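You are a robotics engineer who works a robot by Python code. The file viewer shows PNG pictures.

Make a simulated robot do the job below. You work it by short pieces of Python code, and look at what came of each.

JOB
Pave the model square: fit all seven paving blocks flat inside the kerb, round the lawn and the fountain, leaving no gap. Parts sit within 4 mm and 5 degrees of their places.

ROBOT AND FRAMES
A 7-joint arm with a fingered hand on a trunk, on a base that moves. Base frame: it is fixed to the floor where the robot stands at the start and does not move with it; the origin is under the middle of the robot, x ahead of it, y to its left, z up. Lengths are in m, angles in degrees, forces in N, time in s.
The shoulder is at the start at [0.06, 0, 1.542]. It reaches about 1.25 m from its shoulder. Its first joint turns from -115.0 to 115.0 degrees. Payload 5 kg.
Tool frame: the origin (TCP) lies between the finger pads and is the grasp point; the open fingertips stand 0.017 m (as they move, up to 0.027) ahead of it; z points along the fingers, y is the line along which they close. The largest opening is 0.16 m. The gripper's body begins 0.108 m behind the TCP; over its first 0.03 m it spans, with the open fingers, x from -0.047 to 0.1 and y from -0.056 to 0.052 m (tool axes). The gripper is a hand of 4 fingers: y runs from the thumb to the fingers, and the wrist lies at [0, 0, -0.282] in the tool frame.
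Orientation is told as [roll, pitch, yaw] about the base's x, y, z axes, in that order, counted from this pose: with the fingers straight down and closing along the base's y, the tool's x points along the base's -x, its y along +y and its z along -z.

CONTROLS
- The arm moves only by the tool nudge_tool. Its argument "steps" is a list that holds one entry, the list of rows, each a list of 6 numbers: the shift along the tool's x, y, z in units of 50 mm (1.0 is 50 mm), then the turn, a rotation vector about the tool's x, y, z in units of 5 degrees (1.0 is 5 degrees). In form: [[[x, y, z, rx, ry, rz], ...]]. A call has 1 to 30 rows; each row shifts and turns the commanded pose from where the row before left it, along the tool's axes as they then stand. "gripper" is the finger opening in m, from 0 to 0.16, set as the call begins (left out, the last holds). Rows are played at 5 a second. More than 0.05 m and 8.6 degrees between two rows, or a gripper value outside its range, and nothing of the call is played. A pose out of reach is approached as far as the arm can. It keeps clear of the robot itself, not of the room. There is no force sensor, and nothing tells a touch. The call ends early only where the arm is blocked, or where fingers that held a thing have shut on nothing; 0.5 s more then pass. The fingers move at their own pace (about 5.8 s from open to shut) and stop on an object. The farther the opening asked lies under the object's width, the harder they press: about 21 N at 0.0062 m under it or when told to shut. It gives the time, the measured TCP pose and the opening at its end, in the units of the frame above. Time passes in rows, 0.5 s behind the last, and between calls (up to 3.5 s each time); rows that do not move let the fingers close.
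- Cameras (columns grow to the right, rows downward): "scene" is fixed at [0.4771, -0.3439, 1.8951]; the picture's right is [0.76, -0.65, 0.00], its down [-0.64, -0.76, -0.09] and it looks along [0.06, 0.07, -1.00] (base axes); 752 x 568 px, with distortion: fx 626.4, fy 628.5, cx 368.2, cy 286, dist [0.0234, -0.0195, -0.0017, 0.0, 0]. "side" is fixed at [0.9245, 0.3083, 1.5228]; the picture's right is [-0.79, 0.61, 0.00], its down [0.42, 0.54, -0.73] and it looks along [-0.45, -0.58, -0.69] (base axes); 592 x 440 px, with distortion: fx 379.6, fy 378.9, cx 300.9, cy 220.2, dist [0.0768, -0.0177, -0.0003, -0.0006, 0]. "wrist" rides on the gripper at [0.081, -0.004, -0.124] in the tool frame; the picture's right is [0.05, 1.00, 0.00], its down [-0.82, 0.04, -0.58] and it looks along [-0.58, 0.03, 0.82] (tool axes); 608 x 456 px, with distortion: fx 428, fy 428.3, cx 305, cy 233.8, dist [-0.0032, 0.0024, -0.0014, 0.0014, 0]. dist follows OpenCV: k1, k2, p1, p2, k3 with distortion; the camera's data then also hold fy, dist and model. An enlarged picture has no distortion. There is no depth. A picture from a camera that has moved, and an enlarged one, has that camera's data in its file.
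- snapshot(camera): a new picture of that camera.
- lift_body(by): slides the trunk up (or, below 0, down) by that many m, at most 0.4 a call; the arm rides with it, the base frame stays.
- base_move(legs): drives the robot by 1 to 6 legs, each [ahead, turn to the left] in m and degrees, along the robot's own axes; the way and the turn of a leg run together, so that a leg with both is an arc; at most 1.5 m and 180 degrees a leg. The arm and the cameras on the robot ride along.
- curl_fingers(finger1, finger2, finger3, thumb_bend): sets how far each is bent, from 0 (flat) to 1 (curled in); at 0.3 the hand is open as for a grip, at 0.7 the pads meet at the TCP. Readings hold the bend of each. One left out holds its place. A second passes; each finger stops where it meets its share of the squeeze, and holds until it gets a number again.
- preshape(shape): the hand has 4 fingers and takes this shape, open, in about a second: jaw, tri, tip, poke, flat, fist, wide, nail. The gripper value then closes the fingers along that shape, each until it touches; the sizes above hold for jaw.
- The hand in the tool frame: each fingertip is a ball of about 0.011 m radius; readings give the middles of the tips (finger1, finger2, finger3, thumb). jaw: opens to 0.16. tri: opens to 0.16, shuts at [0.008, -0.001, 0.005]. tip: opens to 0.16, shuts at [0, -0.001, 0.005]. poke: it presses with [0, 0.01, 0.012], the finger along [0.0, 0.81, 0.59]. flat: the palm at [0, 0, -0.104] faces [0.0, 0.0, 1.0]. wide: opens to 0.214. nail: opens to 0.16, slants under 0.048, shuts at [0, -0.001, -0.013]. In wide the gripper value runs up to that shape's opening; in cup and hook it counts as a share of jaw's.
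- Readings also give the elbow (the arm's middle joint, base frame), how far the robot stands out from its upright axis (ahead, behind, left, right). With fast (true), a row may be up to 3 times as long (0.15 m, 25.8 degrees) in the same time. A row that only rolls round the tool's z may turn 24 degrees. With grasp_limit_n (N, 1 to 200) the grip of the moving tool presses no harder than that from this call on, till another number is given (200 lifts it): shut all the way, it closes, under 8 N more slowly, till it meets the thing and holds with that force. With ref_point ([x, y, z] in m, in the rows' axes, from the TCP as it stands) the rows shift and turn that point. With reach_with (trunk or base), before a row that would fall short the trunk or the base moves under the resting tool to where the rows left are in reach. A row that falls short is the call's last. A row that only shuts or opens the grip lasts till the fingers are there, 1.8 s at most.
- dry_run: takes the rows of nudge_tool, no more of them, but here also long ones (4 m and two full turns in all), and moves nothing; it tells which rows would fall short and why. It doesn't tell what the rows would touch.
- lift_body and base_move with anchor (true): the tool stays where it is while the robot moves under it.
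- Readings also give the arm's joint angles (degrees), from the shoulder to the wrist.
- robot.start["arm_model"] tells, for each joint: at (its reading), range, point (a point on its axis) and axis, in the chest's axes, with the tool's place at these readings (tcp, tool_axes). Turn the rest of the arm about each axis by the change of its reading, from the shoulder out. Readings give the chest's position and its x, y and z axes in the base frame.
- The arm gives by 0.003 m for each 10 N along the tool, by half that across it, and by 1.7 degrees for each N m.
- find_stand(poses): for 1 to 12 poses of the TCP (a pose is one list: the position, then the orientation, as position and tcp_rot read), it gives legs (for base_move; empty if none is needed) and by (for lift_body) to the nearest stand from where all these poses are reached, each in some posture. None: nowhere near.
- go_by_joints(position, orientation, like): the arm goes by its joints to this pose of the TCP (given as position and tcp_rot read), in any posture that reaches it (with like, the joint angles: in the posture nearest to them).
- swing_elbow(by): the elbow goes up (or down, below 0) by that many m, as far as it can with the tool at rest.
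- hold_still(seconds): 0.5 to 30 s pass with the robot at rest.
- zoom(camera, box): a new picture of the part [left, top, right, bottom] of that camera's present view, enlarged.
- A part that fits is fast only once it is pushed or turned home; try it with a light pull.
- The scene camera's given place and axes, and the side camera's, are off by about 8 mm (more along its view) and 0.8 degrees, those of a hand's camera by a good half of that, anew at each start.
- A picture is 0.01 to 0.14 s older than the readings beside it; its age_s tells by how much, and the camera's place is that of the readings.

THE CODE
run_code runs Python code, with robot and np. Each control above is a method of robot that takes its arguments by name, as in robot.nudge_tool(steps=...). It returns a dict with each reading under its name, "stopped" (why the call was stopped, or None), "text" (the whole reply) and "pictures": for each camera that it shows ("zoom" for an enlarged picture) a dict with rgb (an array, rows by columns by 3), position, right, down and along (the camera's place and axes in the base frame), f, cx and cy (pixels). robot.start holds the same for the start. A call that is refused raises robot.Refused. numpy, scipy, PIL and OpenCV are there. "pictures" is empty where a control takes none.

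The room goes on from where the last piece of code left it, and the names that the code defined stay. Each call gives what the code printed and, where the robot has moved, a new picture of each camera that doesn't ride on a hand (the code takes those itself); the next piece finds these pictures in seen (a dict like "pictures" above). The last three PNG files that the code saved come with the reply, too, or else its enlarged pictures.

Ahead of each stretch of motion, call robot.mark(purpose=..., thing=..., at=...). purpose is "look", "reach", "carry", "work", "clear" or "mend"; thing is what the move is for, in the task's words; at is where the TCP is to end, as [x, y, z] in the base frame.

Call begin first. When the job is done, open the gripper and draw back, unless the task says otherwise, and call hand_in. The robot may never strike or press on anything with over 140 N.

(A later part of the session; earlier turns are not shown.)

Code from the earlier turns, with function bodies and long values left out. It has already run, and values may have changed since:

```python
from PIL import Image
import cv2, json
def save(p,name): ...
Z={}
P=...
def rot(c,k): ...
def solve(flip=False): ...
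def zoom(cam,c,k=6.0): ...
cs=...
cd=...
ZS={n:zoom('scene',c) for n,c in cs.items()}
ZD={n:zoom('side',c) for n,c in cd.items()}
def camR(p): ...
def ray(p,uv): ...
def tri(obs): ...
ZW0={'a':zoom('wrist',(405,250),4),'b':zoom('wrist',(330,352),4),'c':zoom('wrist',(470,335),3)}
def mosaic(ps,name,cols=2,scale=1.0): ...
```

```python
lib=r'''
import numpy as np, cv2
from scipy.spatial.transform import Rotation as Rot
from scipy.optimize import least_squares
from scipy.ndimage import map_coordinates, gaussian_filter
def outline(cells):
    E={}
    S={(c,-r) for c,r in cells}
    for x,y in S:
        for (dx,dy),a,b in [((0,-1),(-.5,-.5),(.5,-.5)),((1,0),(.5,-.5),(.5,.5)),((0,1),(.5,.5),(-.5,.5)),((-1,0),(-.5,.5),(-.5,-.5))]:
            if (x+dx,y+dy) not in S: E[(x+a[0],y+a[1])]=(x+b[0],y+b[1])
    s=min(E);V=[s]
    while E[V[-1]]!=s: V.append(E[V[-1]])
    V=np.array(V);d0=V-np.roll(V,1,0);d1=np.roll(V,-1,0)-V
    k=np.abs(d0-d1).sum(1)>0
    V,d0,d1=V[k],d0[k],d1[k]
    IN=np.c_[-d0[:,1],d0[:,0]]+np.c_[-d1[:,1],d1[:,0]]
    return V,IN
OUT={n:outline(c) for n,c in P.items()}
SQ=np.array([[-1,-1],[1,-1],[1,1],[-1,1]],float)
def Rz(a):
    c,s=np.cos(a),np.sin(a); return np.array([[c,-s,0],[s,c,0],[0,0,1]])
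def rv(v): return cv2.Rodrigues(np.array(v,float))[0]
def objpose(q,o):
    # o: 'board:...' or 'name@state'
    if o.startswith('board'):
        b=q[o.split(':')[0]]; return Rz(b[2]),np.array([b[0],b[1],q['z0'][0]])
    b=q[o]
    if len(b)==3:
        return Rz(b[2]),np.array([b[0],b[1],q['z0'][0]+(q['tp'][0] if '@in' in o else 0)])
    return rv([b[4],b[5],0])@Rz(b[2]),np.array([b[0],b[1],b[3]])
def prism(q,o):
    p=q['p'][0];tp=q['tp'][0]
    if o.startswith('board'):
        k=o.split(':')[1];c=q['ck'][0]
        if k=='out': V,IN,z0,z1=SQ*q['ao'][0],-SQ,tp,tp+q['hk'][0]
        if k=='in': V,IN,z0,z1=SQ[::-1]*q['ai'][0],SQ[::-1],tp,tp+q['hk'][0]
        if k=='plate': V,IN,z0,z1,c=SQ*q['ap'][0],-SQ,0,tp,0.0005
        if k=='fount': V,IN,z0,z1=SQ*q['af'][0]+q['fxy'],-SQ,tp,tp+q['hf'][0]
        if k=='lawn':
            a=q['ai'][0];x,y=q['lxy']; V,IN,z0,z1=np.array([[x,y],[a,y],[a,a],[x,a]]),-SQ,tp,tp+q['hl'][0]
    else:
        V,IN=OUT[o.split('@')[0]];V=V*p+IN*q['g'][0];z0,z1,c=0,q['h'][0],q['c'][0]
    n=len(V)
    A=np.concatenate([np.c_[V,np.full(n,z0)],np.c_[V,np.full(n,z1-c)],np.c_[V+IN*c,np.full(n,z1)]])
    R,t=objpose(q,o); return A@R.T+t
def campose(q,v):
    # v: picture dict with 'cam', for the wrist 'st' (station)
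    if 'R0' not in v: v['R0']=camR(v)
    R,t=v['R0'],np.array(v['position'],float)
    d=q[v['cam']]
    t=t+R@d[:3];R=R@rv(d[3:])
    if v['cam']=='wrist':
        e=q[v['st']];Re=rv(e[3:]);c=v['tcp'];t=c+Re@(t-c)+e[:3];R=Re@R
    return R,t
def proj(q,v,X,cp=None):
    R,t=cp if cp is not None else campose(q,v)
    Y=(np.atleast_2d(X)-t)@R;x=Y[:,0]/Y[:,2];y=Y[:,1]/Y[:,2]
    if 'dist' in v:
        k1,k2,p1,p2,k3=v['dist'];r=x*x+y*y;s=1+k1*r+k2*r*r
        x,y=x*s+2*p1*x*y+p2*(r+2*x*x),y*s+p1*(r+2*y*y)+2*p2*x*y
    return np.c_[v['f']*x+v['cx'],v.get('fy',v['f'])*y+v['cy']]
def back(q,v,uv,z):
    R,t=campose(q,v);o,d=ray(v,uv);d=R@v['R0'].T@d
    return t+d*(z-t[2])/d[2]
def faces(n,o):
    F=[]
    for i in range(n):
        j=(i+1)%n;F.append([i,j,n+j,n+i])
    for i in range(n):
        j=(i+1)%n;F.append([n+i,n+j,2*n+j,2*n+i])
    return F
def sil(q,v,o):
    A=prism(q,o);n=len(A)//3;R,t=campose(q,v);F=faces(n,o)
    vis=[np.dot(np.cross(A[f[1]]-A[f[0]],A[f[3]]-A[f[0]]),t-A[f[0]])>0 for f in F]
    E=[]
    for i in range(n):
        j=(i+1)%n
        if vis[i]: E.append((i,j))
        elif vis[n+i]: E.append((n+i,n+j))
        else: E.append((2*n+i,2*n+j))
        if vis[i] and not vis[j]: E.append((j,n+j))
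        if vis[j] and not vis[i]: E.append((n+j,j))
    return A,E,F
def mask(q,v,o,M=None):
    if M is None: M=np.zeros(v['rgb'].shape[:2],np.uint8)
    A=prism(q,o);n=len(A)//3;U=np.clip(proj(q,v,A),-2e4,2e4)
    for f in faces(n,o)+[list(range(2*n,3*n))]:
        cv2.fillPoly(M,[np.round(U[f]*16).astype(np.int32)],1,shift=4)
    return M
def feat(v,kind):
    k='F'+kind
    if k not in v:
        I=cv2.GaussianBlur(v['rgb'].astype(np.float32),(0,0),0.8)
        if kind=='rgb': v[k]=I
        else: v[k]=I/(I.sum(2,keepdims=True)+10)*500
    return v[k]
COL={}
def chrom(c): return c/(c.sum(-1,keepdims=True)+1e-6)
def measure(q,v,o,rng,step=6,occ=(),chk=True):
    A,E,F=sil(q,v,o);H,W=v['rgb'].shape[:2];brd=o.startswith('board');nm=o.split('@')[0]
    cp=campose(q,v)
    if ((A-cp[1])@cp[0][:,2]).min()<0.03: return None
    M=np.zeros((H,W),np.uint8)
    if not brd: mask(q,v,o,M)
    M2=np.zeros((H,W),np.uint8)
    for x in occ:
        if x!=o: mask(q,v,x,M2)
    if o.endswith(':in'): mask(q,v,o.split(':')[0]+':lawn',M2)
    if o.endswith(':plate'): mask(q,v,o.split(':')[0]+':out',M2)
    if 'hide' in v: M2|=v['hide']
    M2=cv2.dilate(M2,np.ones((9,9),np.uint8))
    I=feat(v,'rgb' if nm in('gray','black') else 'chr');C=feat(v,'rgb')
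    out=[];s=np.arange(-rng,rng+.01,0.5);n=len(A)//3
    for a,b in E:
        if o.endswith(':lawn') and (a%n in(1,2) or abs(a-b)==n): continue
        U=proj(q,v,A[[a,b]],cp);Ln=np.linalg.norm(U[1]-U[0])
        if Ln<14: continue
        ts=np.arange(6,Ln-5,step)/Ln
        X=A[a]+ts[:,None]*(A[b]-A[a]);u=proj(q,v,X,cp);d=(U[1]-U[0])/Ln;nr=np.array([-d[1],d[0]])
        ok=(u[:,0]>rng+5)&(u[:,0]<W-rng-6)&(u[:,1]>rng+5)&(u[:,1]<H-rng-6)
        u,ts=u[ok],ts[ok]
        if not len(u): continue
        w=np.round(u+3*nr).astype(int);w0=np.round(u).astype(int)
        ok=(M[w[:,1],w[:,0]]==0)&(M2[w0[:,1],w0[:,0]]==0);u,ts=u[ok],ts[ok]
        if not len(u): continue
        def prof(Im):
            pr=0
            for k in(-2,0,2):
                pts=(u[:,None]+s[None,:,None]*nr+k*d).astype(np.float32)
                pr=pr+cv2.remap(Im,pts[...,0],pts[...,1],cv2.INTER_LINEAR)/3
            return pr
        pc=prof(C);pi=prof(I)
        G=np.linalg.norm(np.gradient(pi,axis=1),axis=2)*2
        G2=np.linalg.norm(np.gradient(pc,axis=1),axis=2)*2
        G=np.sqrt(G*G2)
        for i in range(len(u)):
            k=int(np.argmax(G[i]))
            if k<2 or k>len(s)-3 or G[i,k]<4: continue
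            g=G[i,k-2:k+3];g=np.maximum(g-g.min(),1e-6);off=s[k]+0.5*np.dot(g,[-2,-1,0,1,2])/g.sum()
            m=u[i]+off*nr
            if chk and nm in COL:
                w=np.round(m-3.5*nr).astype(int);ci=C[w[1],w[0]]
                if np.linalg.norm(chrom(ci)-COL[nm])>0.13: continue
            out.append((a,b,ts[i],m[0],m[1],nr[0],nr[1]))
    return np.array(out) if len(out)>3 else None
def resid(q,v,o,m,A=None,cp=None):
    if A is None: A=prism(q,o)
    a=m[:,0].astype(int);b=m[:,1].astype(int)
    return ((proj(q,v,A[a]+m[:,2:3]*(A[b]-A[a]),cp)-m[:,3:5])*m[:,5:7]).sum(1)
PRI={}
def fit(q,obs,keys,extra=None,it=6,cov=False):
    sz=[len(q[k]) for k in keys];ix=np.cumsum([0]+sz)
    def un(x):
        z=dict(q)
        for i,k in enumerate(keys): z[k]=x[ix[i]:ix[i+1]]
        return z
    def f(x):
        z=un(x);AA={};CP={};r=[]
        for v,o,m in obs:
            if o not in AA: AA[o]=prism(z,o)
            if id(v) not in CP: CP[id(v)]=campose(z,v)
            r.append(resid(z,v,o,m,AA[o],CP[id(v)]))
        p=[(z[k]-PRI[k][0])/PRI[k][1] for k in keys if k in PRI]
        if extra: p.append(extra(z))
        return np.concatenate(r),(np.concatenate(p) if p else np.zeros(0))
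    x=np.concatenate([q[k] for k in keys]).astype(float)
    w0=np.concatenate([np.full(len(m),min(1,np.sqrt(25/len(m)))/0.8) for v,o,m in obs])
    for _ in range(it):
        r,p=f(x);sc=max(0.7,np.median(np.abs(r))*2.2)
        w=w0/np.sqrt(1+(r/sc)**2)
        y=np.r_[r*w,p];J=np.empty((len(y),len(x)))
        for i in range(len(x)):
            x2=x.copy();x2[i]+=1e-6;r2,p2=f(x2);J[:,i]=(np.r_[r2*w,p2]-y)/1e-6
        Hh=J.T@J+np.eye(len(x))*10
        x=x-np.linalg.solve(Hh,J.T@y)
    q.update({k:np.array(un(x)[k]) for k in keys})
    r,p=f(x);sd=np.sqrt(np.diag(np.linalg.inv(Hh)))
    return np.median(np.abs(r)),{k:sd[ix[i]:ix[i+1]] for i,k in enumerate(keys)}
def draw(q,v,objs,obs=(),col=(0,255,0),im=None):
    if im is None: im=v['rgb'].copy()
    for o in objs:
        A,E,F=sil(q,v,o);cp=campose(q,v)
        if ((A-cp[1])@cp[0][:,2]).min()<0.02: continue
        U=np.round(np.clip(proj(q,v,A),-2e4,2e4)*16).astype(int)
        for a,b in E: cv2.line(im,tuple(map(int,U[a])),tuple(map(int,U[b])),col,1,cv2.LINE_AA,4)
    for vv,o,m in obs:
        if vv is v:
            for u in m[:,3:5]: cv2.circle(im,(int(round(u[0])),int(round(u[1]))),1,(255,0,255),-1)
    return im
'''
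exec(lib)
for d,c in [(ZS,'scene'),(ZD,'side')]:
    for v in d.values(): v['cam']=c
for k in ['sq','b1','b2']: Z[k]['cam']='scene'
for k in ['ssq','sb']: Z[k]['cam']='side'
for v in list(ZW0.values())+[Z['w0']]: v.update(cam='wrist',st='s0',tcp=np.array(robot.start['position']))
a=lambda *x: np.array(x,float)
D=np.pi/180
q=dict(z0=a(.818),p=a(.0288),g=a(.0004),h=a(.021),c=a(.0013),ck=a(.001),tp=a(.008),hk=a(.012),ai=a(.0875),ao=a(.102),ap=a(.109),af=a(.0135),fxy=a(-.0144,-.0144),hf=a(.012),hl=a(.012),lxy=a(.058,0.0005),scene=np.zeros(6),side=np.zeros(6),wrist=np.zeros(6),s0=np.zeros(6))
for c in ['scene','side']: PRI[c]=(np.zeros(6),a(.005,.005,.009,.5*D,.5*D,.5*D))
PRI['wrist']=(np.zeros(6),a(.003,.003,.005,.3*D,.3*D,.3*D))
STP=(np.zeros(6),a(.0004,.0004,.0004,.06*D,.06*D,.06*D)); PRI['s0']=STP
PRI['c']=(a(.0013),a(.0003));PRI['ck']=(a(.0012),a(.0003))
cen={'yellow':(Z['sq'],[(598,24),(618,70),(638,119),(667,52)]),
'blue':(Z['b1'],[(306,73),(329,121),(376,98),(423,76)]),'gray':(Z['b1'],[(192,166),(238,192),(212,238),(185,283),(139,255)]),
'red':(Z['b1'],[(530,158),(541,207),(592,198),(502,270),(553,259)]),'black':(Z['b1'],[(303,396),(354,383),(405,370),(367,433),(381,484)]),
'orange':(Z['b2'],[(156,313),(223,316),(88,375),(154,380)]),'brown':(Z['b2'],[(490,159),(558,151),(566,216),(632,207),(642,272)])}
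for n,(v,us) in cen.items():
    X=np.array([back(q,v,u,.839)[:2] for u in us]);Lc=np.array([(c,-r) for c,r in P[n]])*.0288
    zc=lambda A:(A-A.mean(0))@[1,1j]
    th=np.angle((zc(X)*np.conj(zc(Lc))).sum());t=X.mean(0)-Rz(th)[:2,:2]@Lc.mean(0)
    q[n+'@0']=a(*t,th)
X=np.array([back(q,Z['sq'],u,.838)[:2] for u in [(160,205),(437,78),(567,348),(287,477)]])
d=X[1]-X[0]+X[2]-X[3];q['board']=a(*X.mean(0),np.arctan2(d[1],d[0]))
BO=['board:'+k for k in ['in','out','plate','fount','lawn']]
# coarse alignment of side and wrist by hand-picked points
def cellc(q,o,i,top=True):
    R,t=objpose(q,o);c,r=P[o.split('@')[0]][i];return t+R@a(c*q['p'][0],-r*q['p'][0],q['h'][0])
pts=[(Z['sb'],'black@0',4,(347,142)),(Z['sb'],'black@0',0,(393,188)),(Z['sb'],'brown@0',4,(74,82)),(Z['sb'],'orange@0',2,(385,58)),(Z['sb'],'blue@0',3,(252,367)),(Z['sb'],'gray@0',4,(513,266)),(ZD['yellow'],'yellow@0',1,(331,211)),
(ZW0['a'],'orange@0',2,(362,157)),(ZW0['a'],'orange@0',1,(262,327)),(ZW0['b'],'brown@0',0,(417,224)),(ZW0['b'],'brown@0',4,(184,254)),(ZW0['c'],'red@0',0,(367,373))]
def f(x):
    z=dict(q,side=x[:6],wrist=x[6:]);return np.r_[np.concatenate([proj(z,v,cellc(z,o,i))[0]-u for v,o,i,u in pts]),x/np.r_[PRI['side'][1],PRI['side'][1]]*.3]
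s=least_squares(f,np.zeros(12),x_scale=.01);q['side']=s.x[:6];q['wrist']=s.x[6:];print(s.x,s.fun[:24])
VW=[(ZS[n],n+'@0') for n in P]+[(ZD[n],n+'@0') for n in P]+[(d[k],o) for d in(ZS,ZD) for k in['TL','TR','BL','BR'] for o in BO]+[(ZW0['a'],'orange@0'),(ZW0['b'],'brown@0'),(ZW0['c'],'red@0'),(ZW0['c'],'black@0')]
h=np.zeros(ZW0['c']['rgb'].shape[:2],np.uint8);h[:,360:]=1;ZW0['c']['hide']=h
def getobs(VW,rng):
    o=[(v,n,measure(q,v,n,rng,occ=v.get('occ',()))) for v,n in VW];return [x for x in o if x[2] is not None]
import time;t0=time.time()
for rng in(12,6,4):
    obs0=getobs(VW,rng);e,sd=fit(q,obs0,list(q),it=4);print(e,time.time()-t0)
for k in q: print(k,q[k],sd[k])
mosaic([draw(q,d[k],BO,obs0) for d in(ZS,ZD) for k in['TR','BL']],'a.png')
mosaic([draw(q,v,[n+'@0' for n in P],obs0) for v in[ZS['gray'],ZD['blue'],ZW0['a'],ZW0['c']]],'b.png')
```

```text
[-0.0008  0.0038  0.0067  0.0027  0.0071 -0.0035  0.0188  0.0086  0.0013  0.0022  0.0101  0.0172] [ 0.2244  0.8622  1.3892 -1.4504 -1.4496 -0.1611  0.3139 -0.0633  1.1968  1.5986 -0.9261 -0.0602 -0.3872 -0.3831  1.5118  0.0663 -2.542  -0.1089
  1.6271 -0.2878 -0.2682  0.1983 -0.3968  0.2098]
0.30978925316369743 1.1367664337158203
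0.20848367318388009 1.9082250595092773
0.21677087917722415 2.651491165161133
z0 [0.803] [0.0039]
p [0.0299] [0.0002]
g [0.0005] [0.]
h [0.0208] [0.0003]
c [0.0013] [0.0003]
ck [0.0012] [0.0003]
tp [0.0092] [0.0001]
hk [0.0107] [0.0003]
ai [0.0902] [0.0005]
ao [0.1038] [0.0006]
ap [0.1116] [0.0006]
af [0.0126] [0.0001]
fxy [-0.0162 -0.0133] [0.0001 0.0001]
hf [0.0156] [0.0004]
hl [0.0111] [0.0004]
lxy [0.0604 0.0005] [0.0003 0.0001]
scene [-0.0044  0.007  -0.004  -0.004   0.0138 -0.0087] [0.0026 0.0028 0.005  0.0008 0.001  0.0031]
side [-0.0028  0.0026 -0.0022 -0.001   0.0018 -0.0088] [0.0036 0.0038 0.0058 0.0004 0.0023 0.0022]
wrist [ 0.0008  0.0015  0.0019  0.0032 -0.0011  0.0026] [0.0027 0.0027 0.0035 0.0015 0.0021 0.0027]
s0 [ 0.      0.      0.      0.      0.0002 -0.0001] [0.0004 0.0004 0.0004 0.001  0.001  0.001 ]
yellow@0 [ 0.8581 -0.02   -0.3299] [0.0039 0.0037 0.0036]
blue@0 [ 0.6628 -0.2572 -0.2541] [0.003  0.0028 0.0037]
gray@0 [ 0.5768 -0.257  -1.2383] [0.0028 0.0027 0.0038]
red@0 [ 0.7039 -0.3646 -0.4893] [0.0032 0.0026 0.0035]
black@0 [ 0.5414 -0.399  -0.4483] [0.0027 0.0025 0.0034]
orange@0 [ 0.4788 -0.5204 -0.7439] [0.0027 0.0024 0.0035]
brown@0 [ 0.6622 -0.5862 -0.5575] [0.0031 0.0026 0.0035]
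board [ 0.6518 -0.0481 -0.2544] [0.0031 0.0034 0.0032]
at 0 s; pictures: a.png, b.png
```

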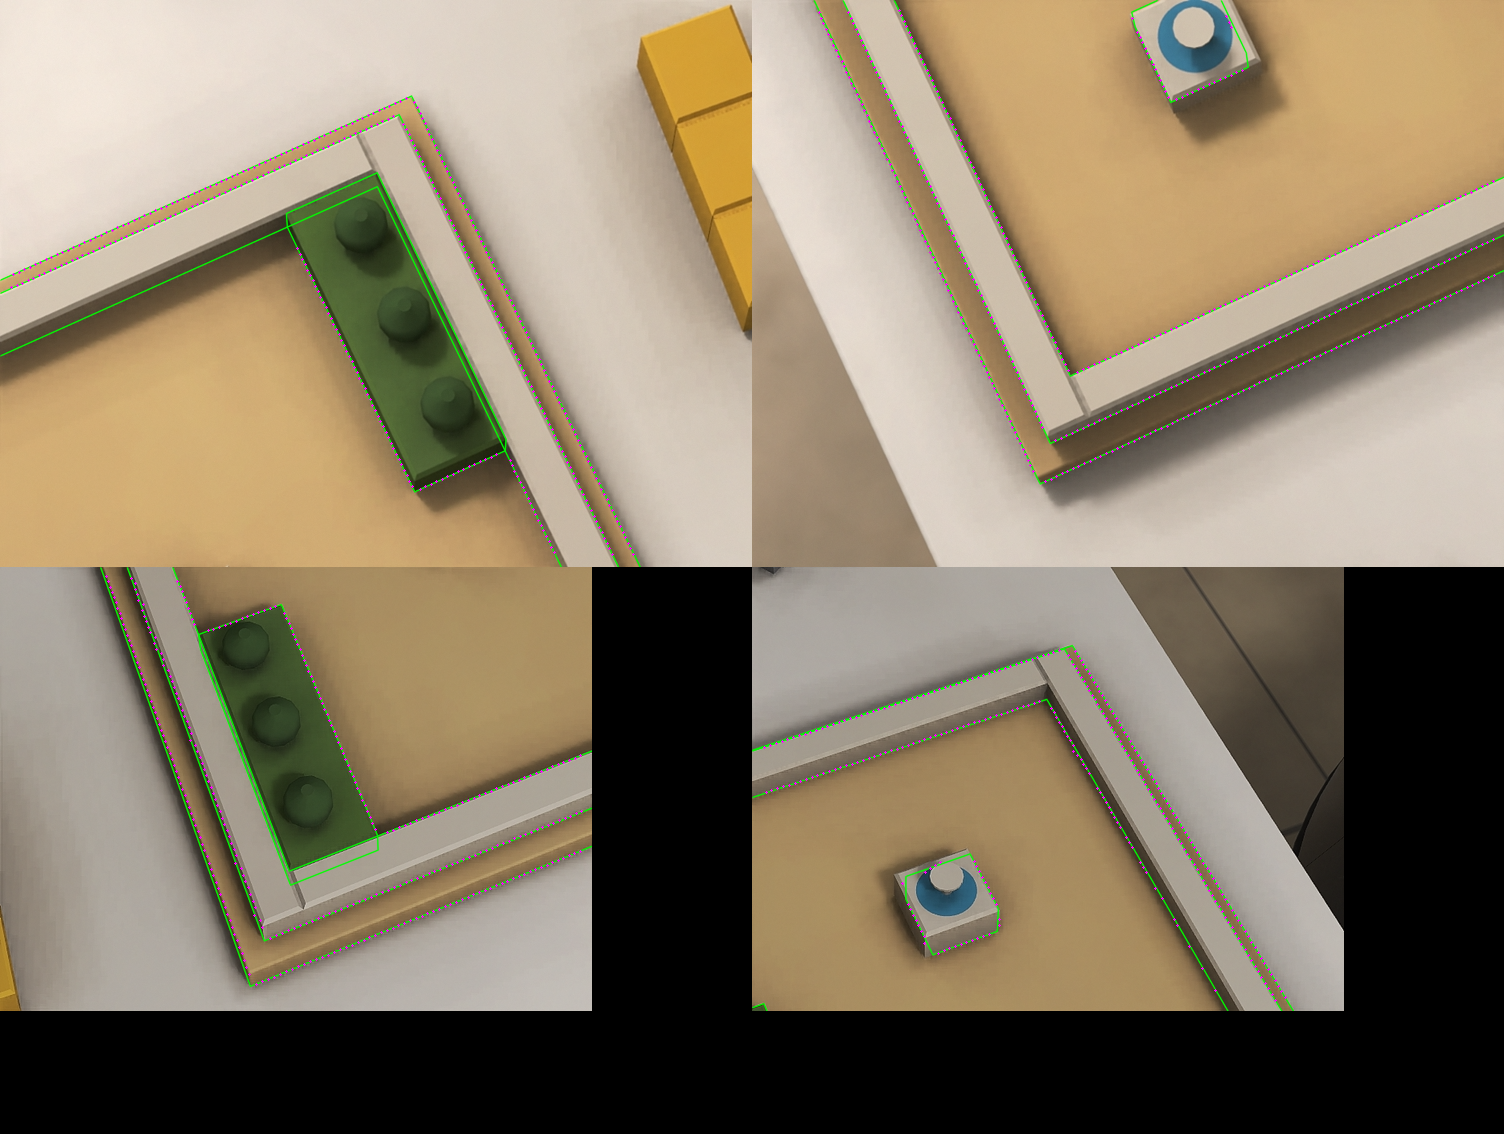

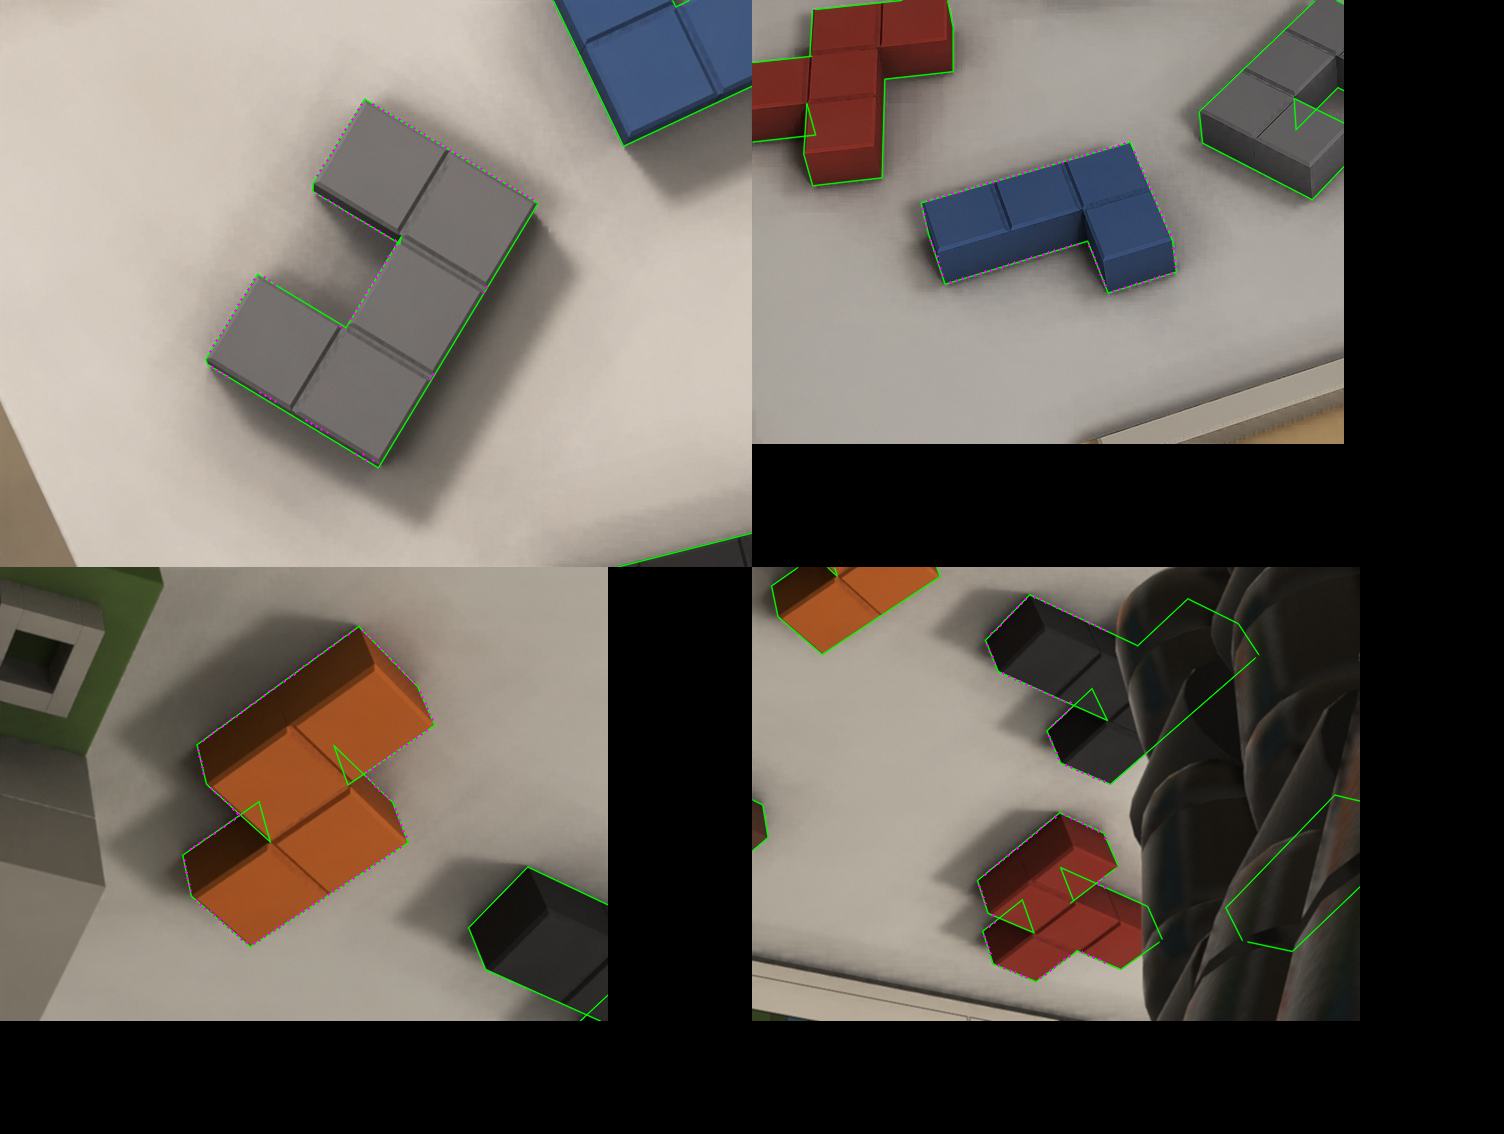

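```python
q['af']=a(.0145);q['fxy']=a(-.015,-.015);q['hf']=a(.015)
for rng in(4,3):
    obs0=getobs(VW,rng);e,sd=fit(q,obs0,list(q),it=4)
for k in ['z0','p','g','h','tp','hk','ai','af','fxy','hf','hl','lxy']: print(k,q[k]*1000)
def tri2(obs):
    s=least_squares(lambda X:np.concatenate([proj(q,v,X)[0]-u for v,u in obs]),a(.6,-.2,.85));return s.x,np.abs(s.fun).max()
S0=robot.start['pictures']['scene'];S0['cam']='scene';D0=robot.start['pictures']['side'];D0['cam']='side'
for u,w in [((471,120),(178,336)),((598,8),(31,283)),((739,279),(46,140)),((576,330),(153,205))]: print('sheet',*tri2([(S0,u),(D0,w)]))
print('cap',*tri2([(ZS['TL'],(680,442)),(ZD['BL'],(195,309))]))
print('tree',*tri2([(ZS['TR'],(404,306)),(ZD['TR'],(276,143))]))
def Rtool(r): return Rot.from_euler('xyz',r['tcp_rot'],degrees=True).as_matrix()@np.diag([-1.,1,-1])
def tips(r): return np.array(r['position'])+np.array(r['fingertips'])@Rtool(r).T
def ballpts(q,v,c,rad=.011,n=48):
    R,t=campose(q,v);d=c-t;Ln=np.linalg.norm(d);d/=Ln;e1=np.cross(d,R[:,1]);e1/=np.linalg.norm(e1);e2=np.cross(d,e1)
    an=np.linspace(0,2*np.pi,n,endpoint=False);rr=rad/np.sqrt(1-(rad/Ln)**2)
    return proj(q,v,c+rr*(np.cos(an)[:,None]*e1+np.sin(an)[:,None]*e2))
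def drawtips(v,r,im=None):
    if im is None: im=v['rgb'].copy()
    for c in tips(r):
        for u in ballpts(q,v,c):
            if np.abs(u).max()<5000: cv2.circle(im,(int(round(u[0])),int(round(u[1]))),1,(0,255,255),-1)
    return im
for k,c in [('th',(50,200)),('f',(545,200))]:
    ZW0[k]=zoom('wrist',c,3 if k=='th' else 2);ZW0[k].update(cam='wrist',st='s0',tcp=np.array(robot.start['position']))
mosaic([drawtips(v,robot.start) for v in [Z['w0'],ZD['hand'],ZW0['th'],ZW0['f']]],'a.png')
for n in P:
    cc=[]
    for d in(ZS,ZD):
        u=proj(q,d[n],cellc(q,n+'@0',1))[0].astype(int);cc.append(chrom(d[n]['rgb'][u[1]-5:u[1]+5,u[0]-5:u[0]+5].mean((0,1))))
    COL[n]=np.mean(cc,0);print(n,cc)
```

```text
z0 [803.0281]
p [29.8964]
g [0.5363]
h [20.8642]
tp [9.2297]
hk [10.6214]
ai [90.1749]
af [14.2324]
fxy [-14.709  -14.8214]
hf [14.495]
hl [11.0601]
lxy [60.4023  0.4954]
sheet [ 0.8753 -0.1705  0.8018] 0.9429095555442473
sheet [ 1.0216 -0.2053  1.0612] 1.0112067437610222
sheet [ 0.9153 -0.6098  1.0616] 0.11256155391319567
sheet [ 0.7655 -0.5686  0.8262] 1.5481732824872267
cap [ 0.6335 -0.059   0.8348] 0.48206542563994503
tree [ 0.7382 -0.0244  0.8363] 0.6430773943033046
yellow [array([0.5001, 0.3745, 0.1254]), array([0.4956, 0.3792, 0.1252])]
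blue [array([0.2338, 0.313 , 0.4532]), array([0.2239, 0.3115, 0.4646])]
orange [array([0.5809, 0.2911, 0.128 ]), array([0.5809, 0.2927, 0.1264])]
gray [array([0.3455, 0.3312, 0.3233]), array([0.3391, 0.3315, 0.3294])]
red [array([0.6014, 0.2227, 0.1758]), array([0.6042, 0.219 , 0.1768])]
black [array([0.3464, 0.3325, 0.321 ]), array([0.3378, 0.3317, 0.3305])]
brown [array([0.4619, 0.3077, 0.2304]), array([0.4585, 0.3075, 0.234 ])]
at 0 s; pictures: a.png
```

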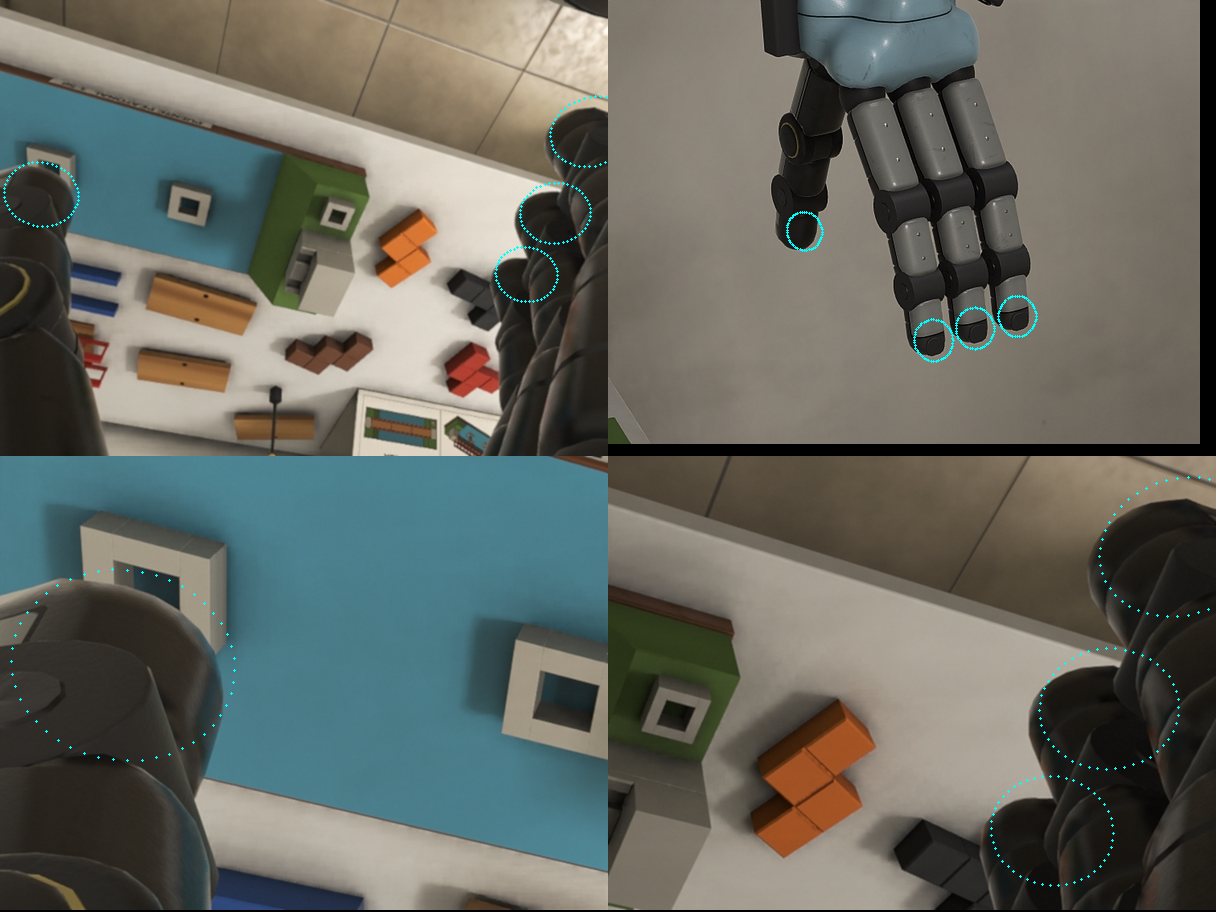

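```python
gp=(cellc(q,'brown@0',1)+cellc(q,'brown@0',2))/2
robot.mark(purpose='reach',thing='brown paving block',at=[float(x) for x in gp])
r=robot.preshape(shape='tip');print(r['text']);r1=r
def shot(cam,c=None,k=6,st=None,r=None):
    v=robot.snapshot(camera=cam)['pictures'][cam] if c is None else zoom(cam,c,k)
    v['cam']=cam
    if cam=='wrist':
        v.update(st=st,tcp=np.array(r['position']))
        if st not in q: q[st]=np.zeros(6);PRI[st]=STP
    return v
w1=shot('wrist',st='s1',r=r);h1=shot('side',(277,42),5)
e1=shot('scene',(570,440),2.8);e2=shot('side',(185,155),3.5)
mosaic([drawtips(w1,r),drawtips(h1,r)],'a.png');save(e1,'b.png');save(e2,'c.png')
print(w1['position'],gp)
```

```text
time: 0.9
position: [0.2695, -0.6798, 1.0907]
tcp_rot: [0.0, 0.0, -0.1]
width: 0.1598
shape: tip
bend: [0.02, 0.3, 0.02, 0.25]
fingertips: [[0.0298, 0.1241, -0.0146], [-0.0005, 0.0904, 0.0072], [-0.0299, 0.1241, -0.0137], [0.0002, -0.0937, 0.0035]]
joint angles: [97.1, 66.7, 35.4, 91.6, 125.1, -40.6, 55.7]
elbow: [0.0271, -0.4706, 1.7067]
trunk travel left (down, up): [-0.897, 0.093]
robot x, y, heading: [0.0001, 0.0011, -0.0]
stands out: [0.339, 0.31, 0.35, 0.789]
chest position: [0.0007, 0.0001, 1.541]
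chest axes: [[1.0, 0.0, 0.0], [0.0, 1.0, 0.0003], [0.0, -0.0003, 1.0]]
[ 0.1886 -0.6851  1.2163] [ 0.6797 -0.6146  0.8239]
at 1 s; pictures: scene, side, a.png, b.png, c.png
```

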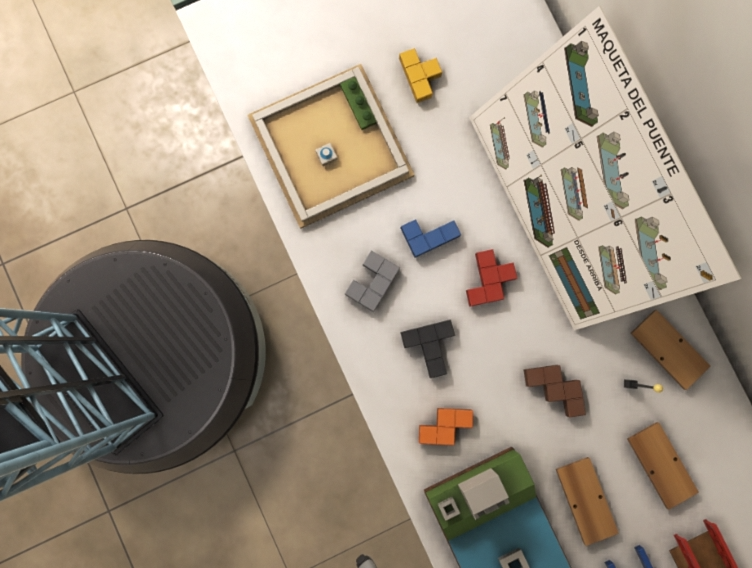

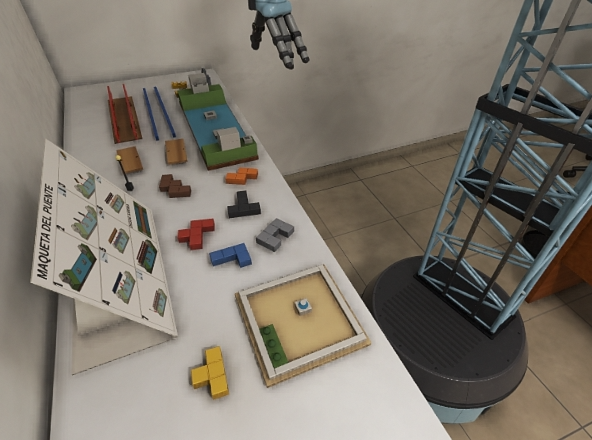

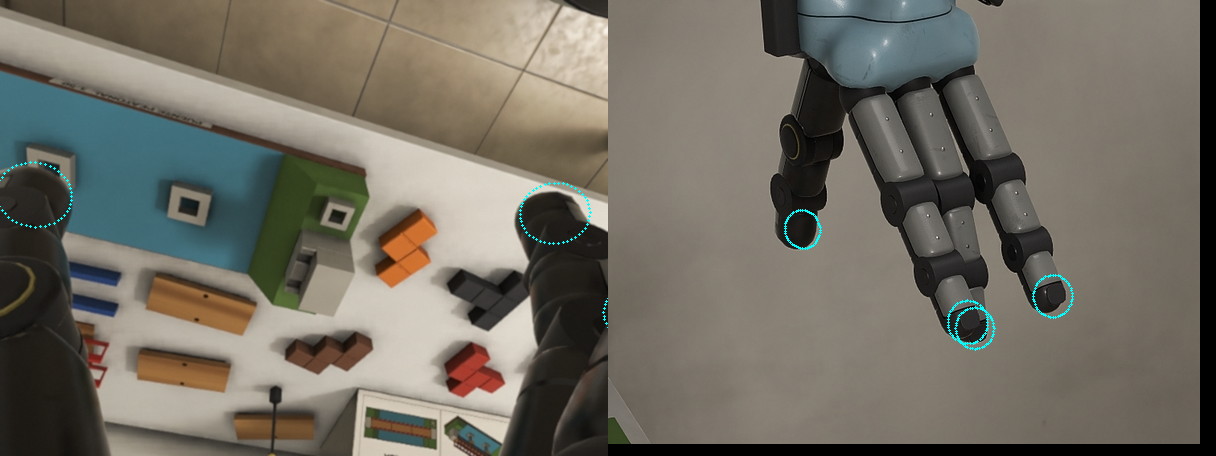

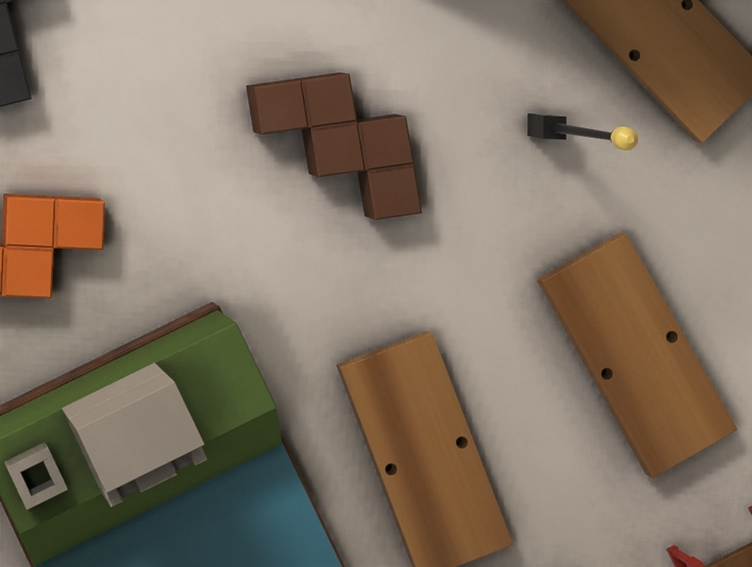

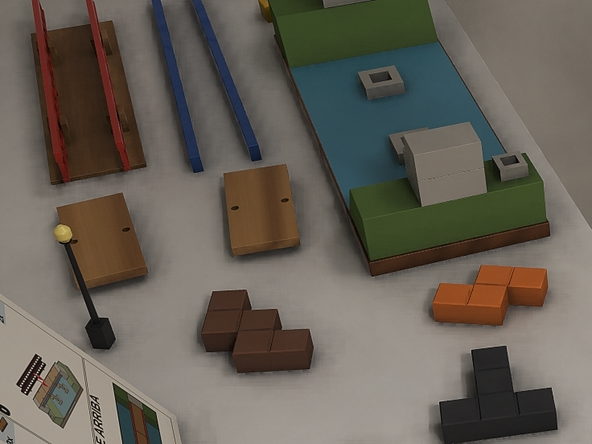

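```python
OB={}
for nm,u,w in [('lamp',(624,138),(63,233)),('bankc',(236,321),(361,221)),('bankc2',(275,408),(349,190)),('basec',(214,303),(370,263)),('abut',(172,381),(415,155)),('abut2',(77,425),(481,140)),('plank',(341,366),(299,238)),('plank2',(430,333),(232,248))]:
    OB[nm],e=tri2([(e1,u),(e2,w)]);print(nm,OB[nm],round(e,1))
R00=np.diag([-1.,1,-1])
def Ry(yaw): return Rz(yaw*D)@R00
for yaw in(148.1,-31.9):
    print(yaw,{k:np.round(Ry(yaw).T@(x-gp),3) for k,x in OB.items()})
    print([gp+Ry(yaw)@a(x,.124,-.014) for x in(-.03,.03)])
from scipy.ndimage import gaussian_filter1d
def rows_from(p,R,poses):
    out=[]
    for p1,R1 in poses:
        out.append([float(x) for x in np.r_[R.T@(p1-p)/.05,Rot.from_matrix(R.T@R1).as_rotvec()/D/5]]);p,R=p1,R1
    return out
def Rof(s): return rv([s[4]*D,s[5]*D,0])@Ry(s[3])
def path(s0,wps,v=.04,w=8.,blend=.35):
    # states: x,y,z,yaw,tiltx,tilty ; rounded corners, eased ends
    W=np.array([s0]+[np.r_[x,np.zeros(6-len(x))] for x in wps],float)
    d=np.diff(W,axis=0);T=np.r_[0,np.cumsum(np.maximum(np.maximum(np.linalg.norm(d[:,:3],axis=1)/v,np.linalg.norm(d[:,3:],axis=1)/w),1e-6))]
    if T[-1]<=1: return W[-1:]
    n=int(np.ceil(T[-1]+1.5));pad=(n-T[-1])/2
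    tt=np.arange(0,n*20+1)/20
    S=np.array([np.interp(tt-pad,T,W[:,k]) for k in range(6)]).T
    k=np.ones(29)/29
    S=np.array([np.convolve(np.pad(S[:,j],14,mode='edge'),k,'valid') for j in range(6)]).T
    S=S[20::20];S[-1]=W[-1];return S
CMD=a(.2698,-.6801,1.0905,0,0,0)
def dry(states):
    return robot.dry_run(steps=[rows_from(CMD[:3],Rof(CMD),[(s[:3],Rof(s)) for s in [np.r_[x,np.zeros(6-len(x))] for x in states]])])['text']
print(dry([(.47,-.65,1.0,74),(.68,-.615,.9,148),(.68,-.615,.825,148),(.68,-.615,.9,148),(.65,-.3,.9,67),(.6,-.065,.9,-14.6),(.6,-.065,.83,-14.6),(.68,-.29,.9,75),(.68,-.29,.825,75),(.85,-.05,.9,161),(.85,-.05,.825,161),(.8,-.05,.9,75),(.7,-.02,.84,-14.6)]))
```

```text
lamp [ 0.781  -0.7007  0.9145] 0.4
bankc [ 0.5548 -0.6533  0.8606] 0.5
bankc2 [ 0.54  -0.705  0.86 ] 0.8
basec [ 0.5552 -0.6492  0.8186] 1.0
abut [ 0.5021 -0.6391  0.914 ] 0.3
abut2 [ 0.4469 -0.6226  0.9169] 0.8
plank [ 0.5891 -0.7266  0.817 ] 0.9
plank2 [ 0.6436 -0.7466  0.8174] 0.3
148.1 {'lamp': array([ 0.132,  0.02 , -0.091]), 'bankc': array([-0.086,  0.099, -0.037]), 'bankc2': array([-0.071,  0.151, -0.036]), 'basec': array([-0.087,  0.095,  0.005]), 'abut': array([-0.138,  0.115, -0.09 ]), 'abut2': array([-0.193,  0.13 , -0.093]), 'plank': array([-0.018,  0.143,  0.007]), 'plank2': array([0.039, 0.131, 0.006])}
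[array([ 0.5887, -0.7041,  0.8379]), array([ 0.6396, -0.7358,  0.8379])]
-31.9 {'lamp': array([-0.132, -0.02 , -0.091]), 'bankc': array([ 0.086, -0.099, -0.037]), 'bankc2': array([ 0.071, -0.151, -0.036]), 'basec': array([ 0.087, -0.095,  0.005]), 'abut': array([ 0.138, -0.115, -0.09 ]), 'abut2': array([ 0.193, -0.13 , -0.093]), 'plank': array([ 0.018, -0.143,  0.007]), 'plank2': array([-0.039, -0.131,  0.006])}
[array([ 0.7707, -0.5252,  0.8379]), array([ 0.7198, -0.4935,  0.8379])]
would fall short: row 3, 4 (row 3: the arm would meet the robot's body; short by 0.056 m and 0.0 degrees; another posture of the arm reaches the last pose; with reach_with the robot looks for a place from which the rows are in reach)
fingertips at the last pose, as now bent (base frame): [[0.702, 0.107, 0.855], [0.722, 0.067, 0.834], [0.76, 0.092, 0.855], [0.676, -0.11, 0.837]]
at 1 s; pictures: scene, side
```

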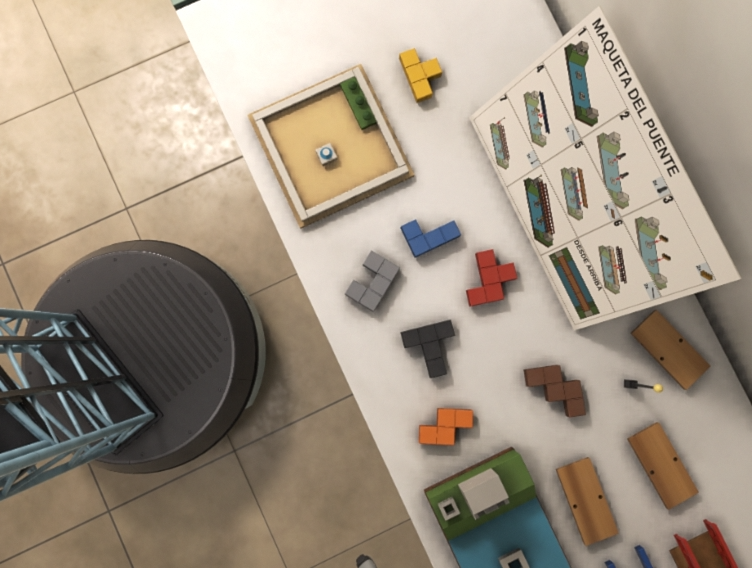

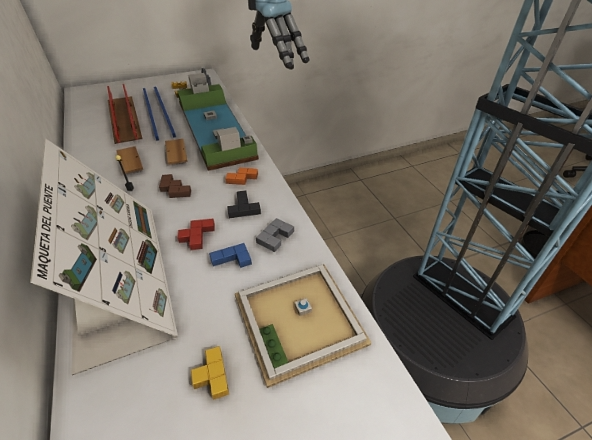

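```python
r=robot.lift_body(by=-0.22,anchor=True);print(r['text'])
def state(r,ref=None):
    R=Rtool(r)@R00.T;z=R[:,2];ax=np.cross([0,0,1],z);Rt=rv(ax*np.arcsin(np.linalg.norm(ax))/(np.linalg.norm(ax)+1e-12));M=Rt.T@R
    y=np.arctan2(M[1,0],M[0,0])/D;ref=CMD[3] if ref is None else ref;y=ref+(y-ref+180)%360-180
    return np.r_[r['position'],y,ax[0]/D,ax[1]/D]
CMD=state(r);print(CMD)
print(dry([(.47,-.65,1.0,74),(.68,-.615,.9,148),(.68,-.615,.825,148),(.68,-.615,.9,148),(.65,-.3,.9,67),(.6,-.065,.9,-14.6),(.6,-.065,.83,-14.6),(.68,-.29,.9,75),(.68,-.29,.825,75),(.85,-.05,.9,161),(.85,-.05,.825,161),(.8,-.05,.9,75),(.7,-.02,.84,-14.6)]))
```

```text
time: 4.5
position: [0.2698, -0.6799, 1.0912]
tcp_rot: [0.0, 0.0, -0.1]
width: 0.1598
shape: tip
bend: [0.01, 0.3, 0.01, 0.3]
fingertips: [[0.0302, 0.1248, -0.0145], [0.0005, 0.0899, 0.0063], [-0.0307, 0.1248, -0.0146], [0.0002, -0.0937, 0.0035]]
joint angles: [104.0, 50.7, 46.7, 94.8, 136.2, -54.4, 49.1]
elbow: [-0.0078, -0.4014, 1.616]
trunk travel left (down, up): [-0.677, 0.313]
robot x, y, heading: [0.0001, 0.0011, -0.0]
stands out: [0.338, 0.31, 0.35, 0.789]
chest position: [0.0005, 0.0001, 1.3235]
chest axes: [[1.0, 0.0, -0.0001], [0.0, 1.0, 0.0002], [0.0001, -0.0002, 1.0]]
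[ 0.2698 -0.6799  1.0912 -0.1     0.      0.    ]
every row is in reach
fingertips at the last pose, as now bent (base frame): [[0.701, 0.109, 0.855], [0.721, 0.067, 0.834], [0.759, 0.094, 0.855], [0.675, -0.11, 0.836]]
at 5 s; pictures: scene, side
```

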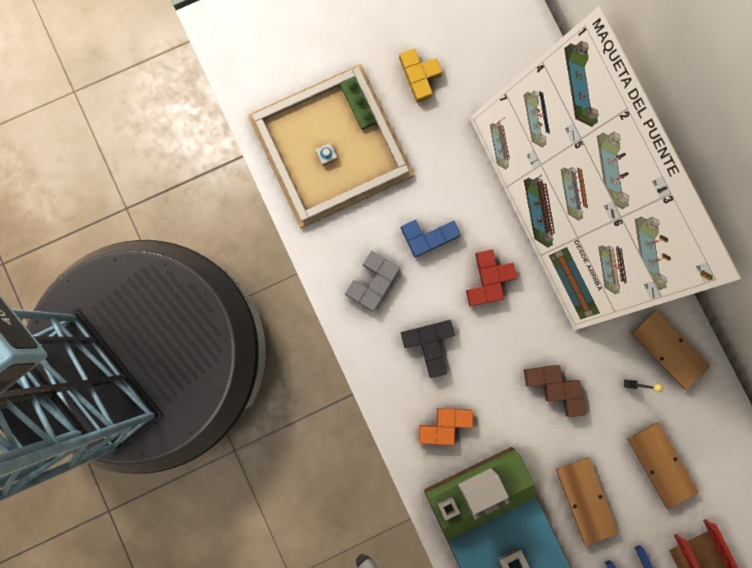

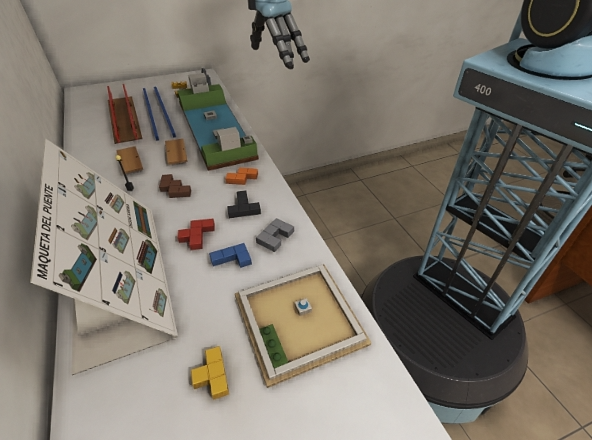

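```python
LOG=[]
def go(wps,grip=None,v=.04,w=8.,hold=0,pre=0,**kw):
    global CMD,r
    S=path(CMD,wps,v,w) if len(wps) else np.array([CMD])
    S=np.array([CMD]*pre+list(S)+[S[-1]]*hold)
    rows=rows_from(CMD[:3],Rof(CMD),[(s[:3],Rof(s)) for s in S])
    assert len(rows)<=30,len(rows)
    if len(rows)>5:
        t=robot.dry_run(steps=[rows])['text'];assert t.startswith('every row'),t
    if grip is not None: kw['gripper']=float(grip)
    r=robot.nudge_tool(steps=[rows],**kw);CMD=S[-1].copy();m=state(r);LOG.append((CMD.copy(),r))
    print('rows',len(rows),'t',r['time'],'stopped',r['stopped'],'\n meas',m,'err mm/deg',np.round((m-CMD)*[1e3,1e3,1e3,1,1,1],2),'\n width',r['width'],'tips',r['fingertips'][1],r['fingertips'][3],'joints',r['joint angles'])
    return r
def mark(p,t,at): robot.mark(purpose=p,thing=t,at=[float(x) for x in at[:3]])
mark('reach','brown paving block',gp)
go([(gp[0]-.01,gp[1],.955,148.1),(gp[0],gp[1],.885,148.1)],grip=.076)
print(r['text'],r['pictures'].keys())
r2=r;w2=shot('wrist',st='s2',r=r)
u=proj(q,D0,np.array(r['position'])-[0,0,.03])[0];h2=shot('side',u,5)
ALL=[n+'@0' for n in P]
mosaic([draw(q,v,ALL,im=drawtips(v,r)) for v in(w2,h2)],'a.png',scale=1.3)
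```

```text
rows 22 t 9.3 stopped None 
 meas [  0.6783  -0.6154   0.8851 147.9995   0.3286   0.1484] err mm/deg [-1.41 -0.76  0.1  -0.1   0.33  0.15] 
 width 0.0757 tips [0.0003, 0.0486, 0.0054] [-0.0003, -0.0505, 0.0036] joints [68.3, 86.9, 60.0, 56.0, 110.9, -67.7, -75.4]
time: 9.3
position: [0.6783, -0.6154, 0.8851]
tcp_rot: [-0.2, -0.3, 148.0]
width: 0.0757
shape: tip
bend: [0.01, 0.51, 0.01, 0.51]
fingertips: [[0.0302, 0.1248, -0.0145], [0.0003, 0.0486, 0.0054], [-0.0307, 0.1248, -0.0146], [-0.0003, -0.0505, 0.0036]]
joint angles: [68.3, 86.9, 60.0, 56.0, 110.9, -67.7, -75.4]
elbow: [0.2781, -0.4489, 1.3298]
joints allow a turn about the tool's z of: [260.0, -90.0]
trunk travel left (down, up): [-0.677, 0.313]
robot x, y, heading: [0.0001, 0.0011, -0.0]
stands out: [0.778, 0.31, 0.35, 0.756]
chest position: [0.0006, 0.0001, 1.3239]
chest axes: [[1.0, 0.0, -0.0002], [0.0, 1.0, 0.0002], [0.0002, -0.0002, 1.0]] dict_keys([])
at 9 s; pictures: scene, side, a.png
```

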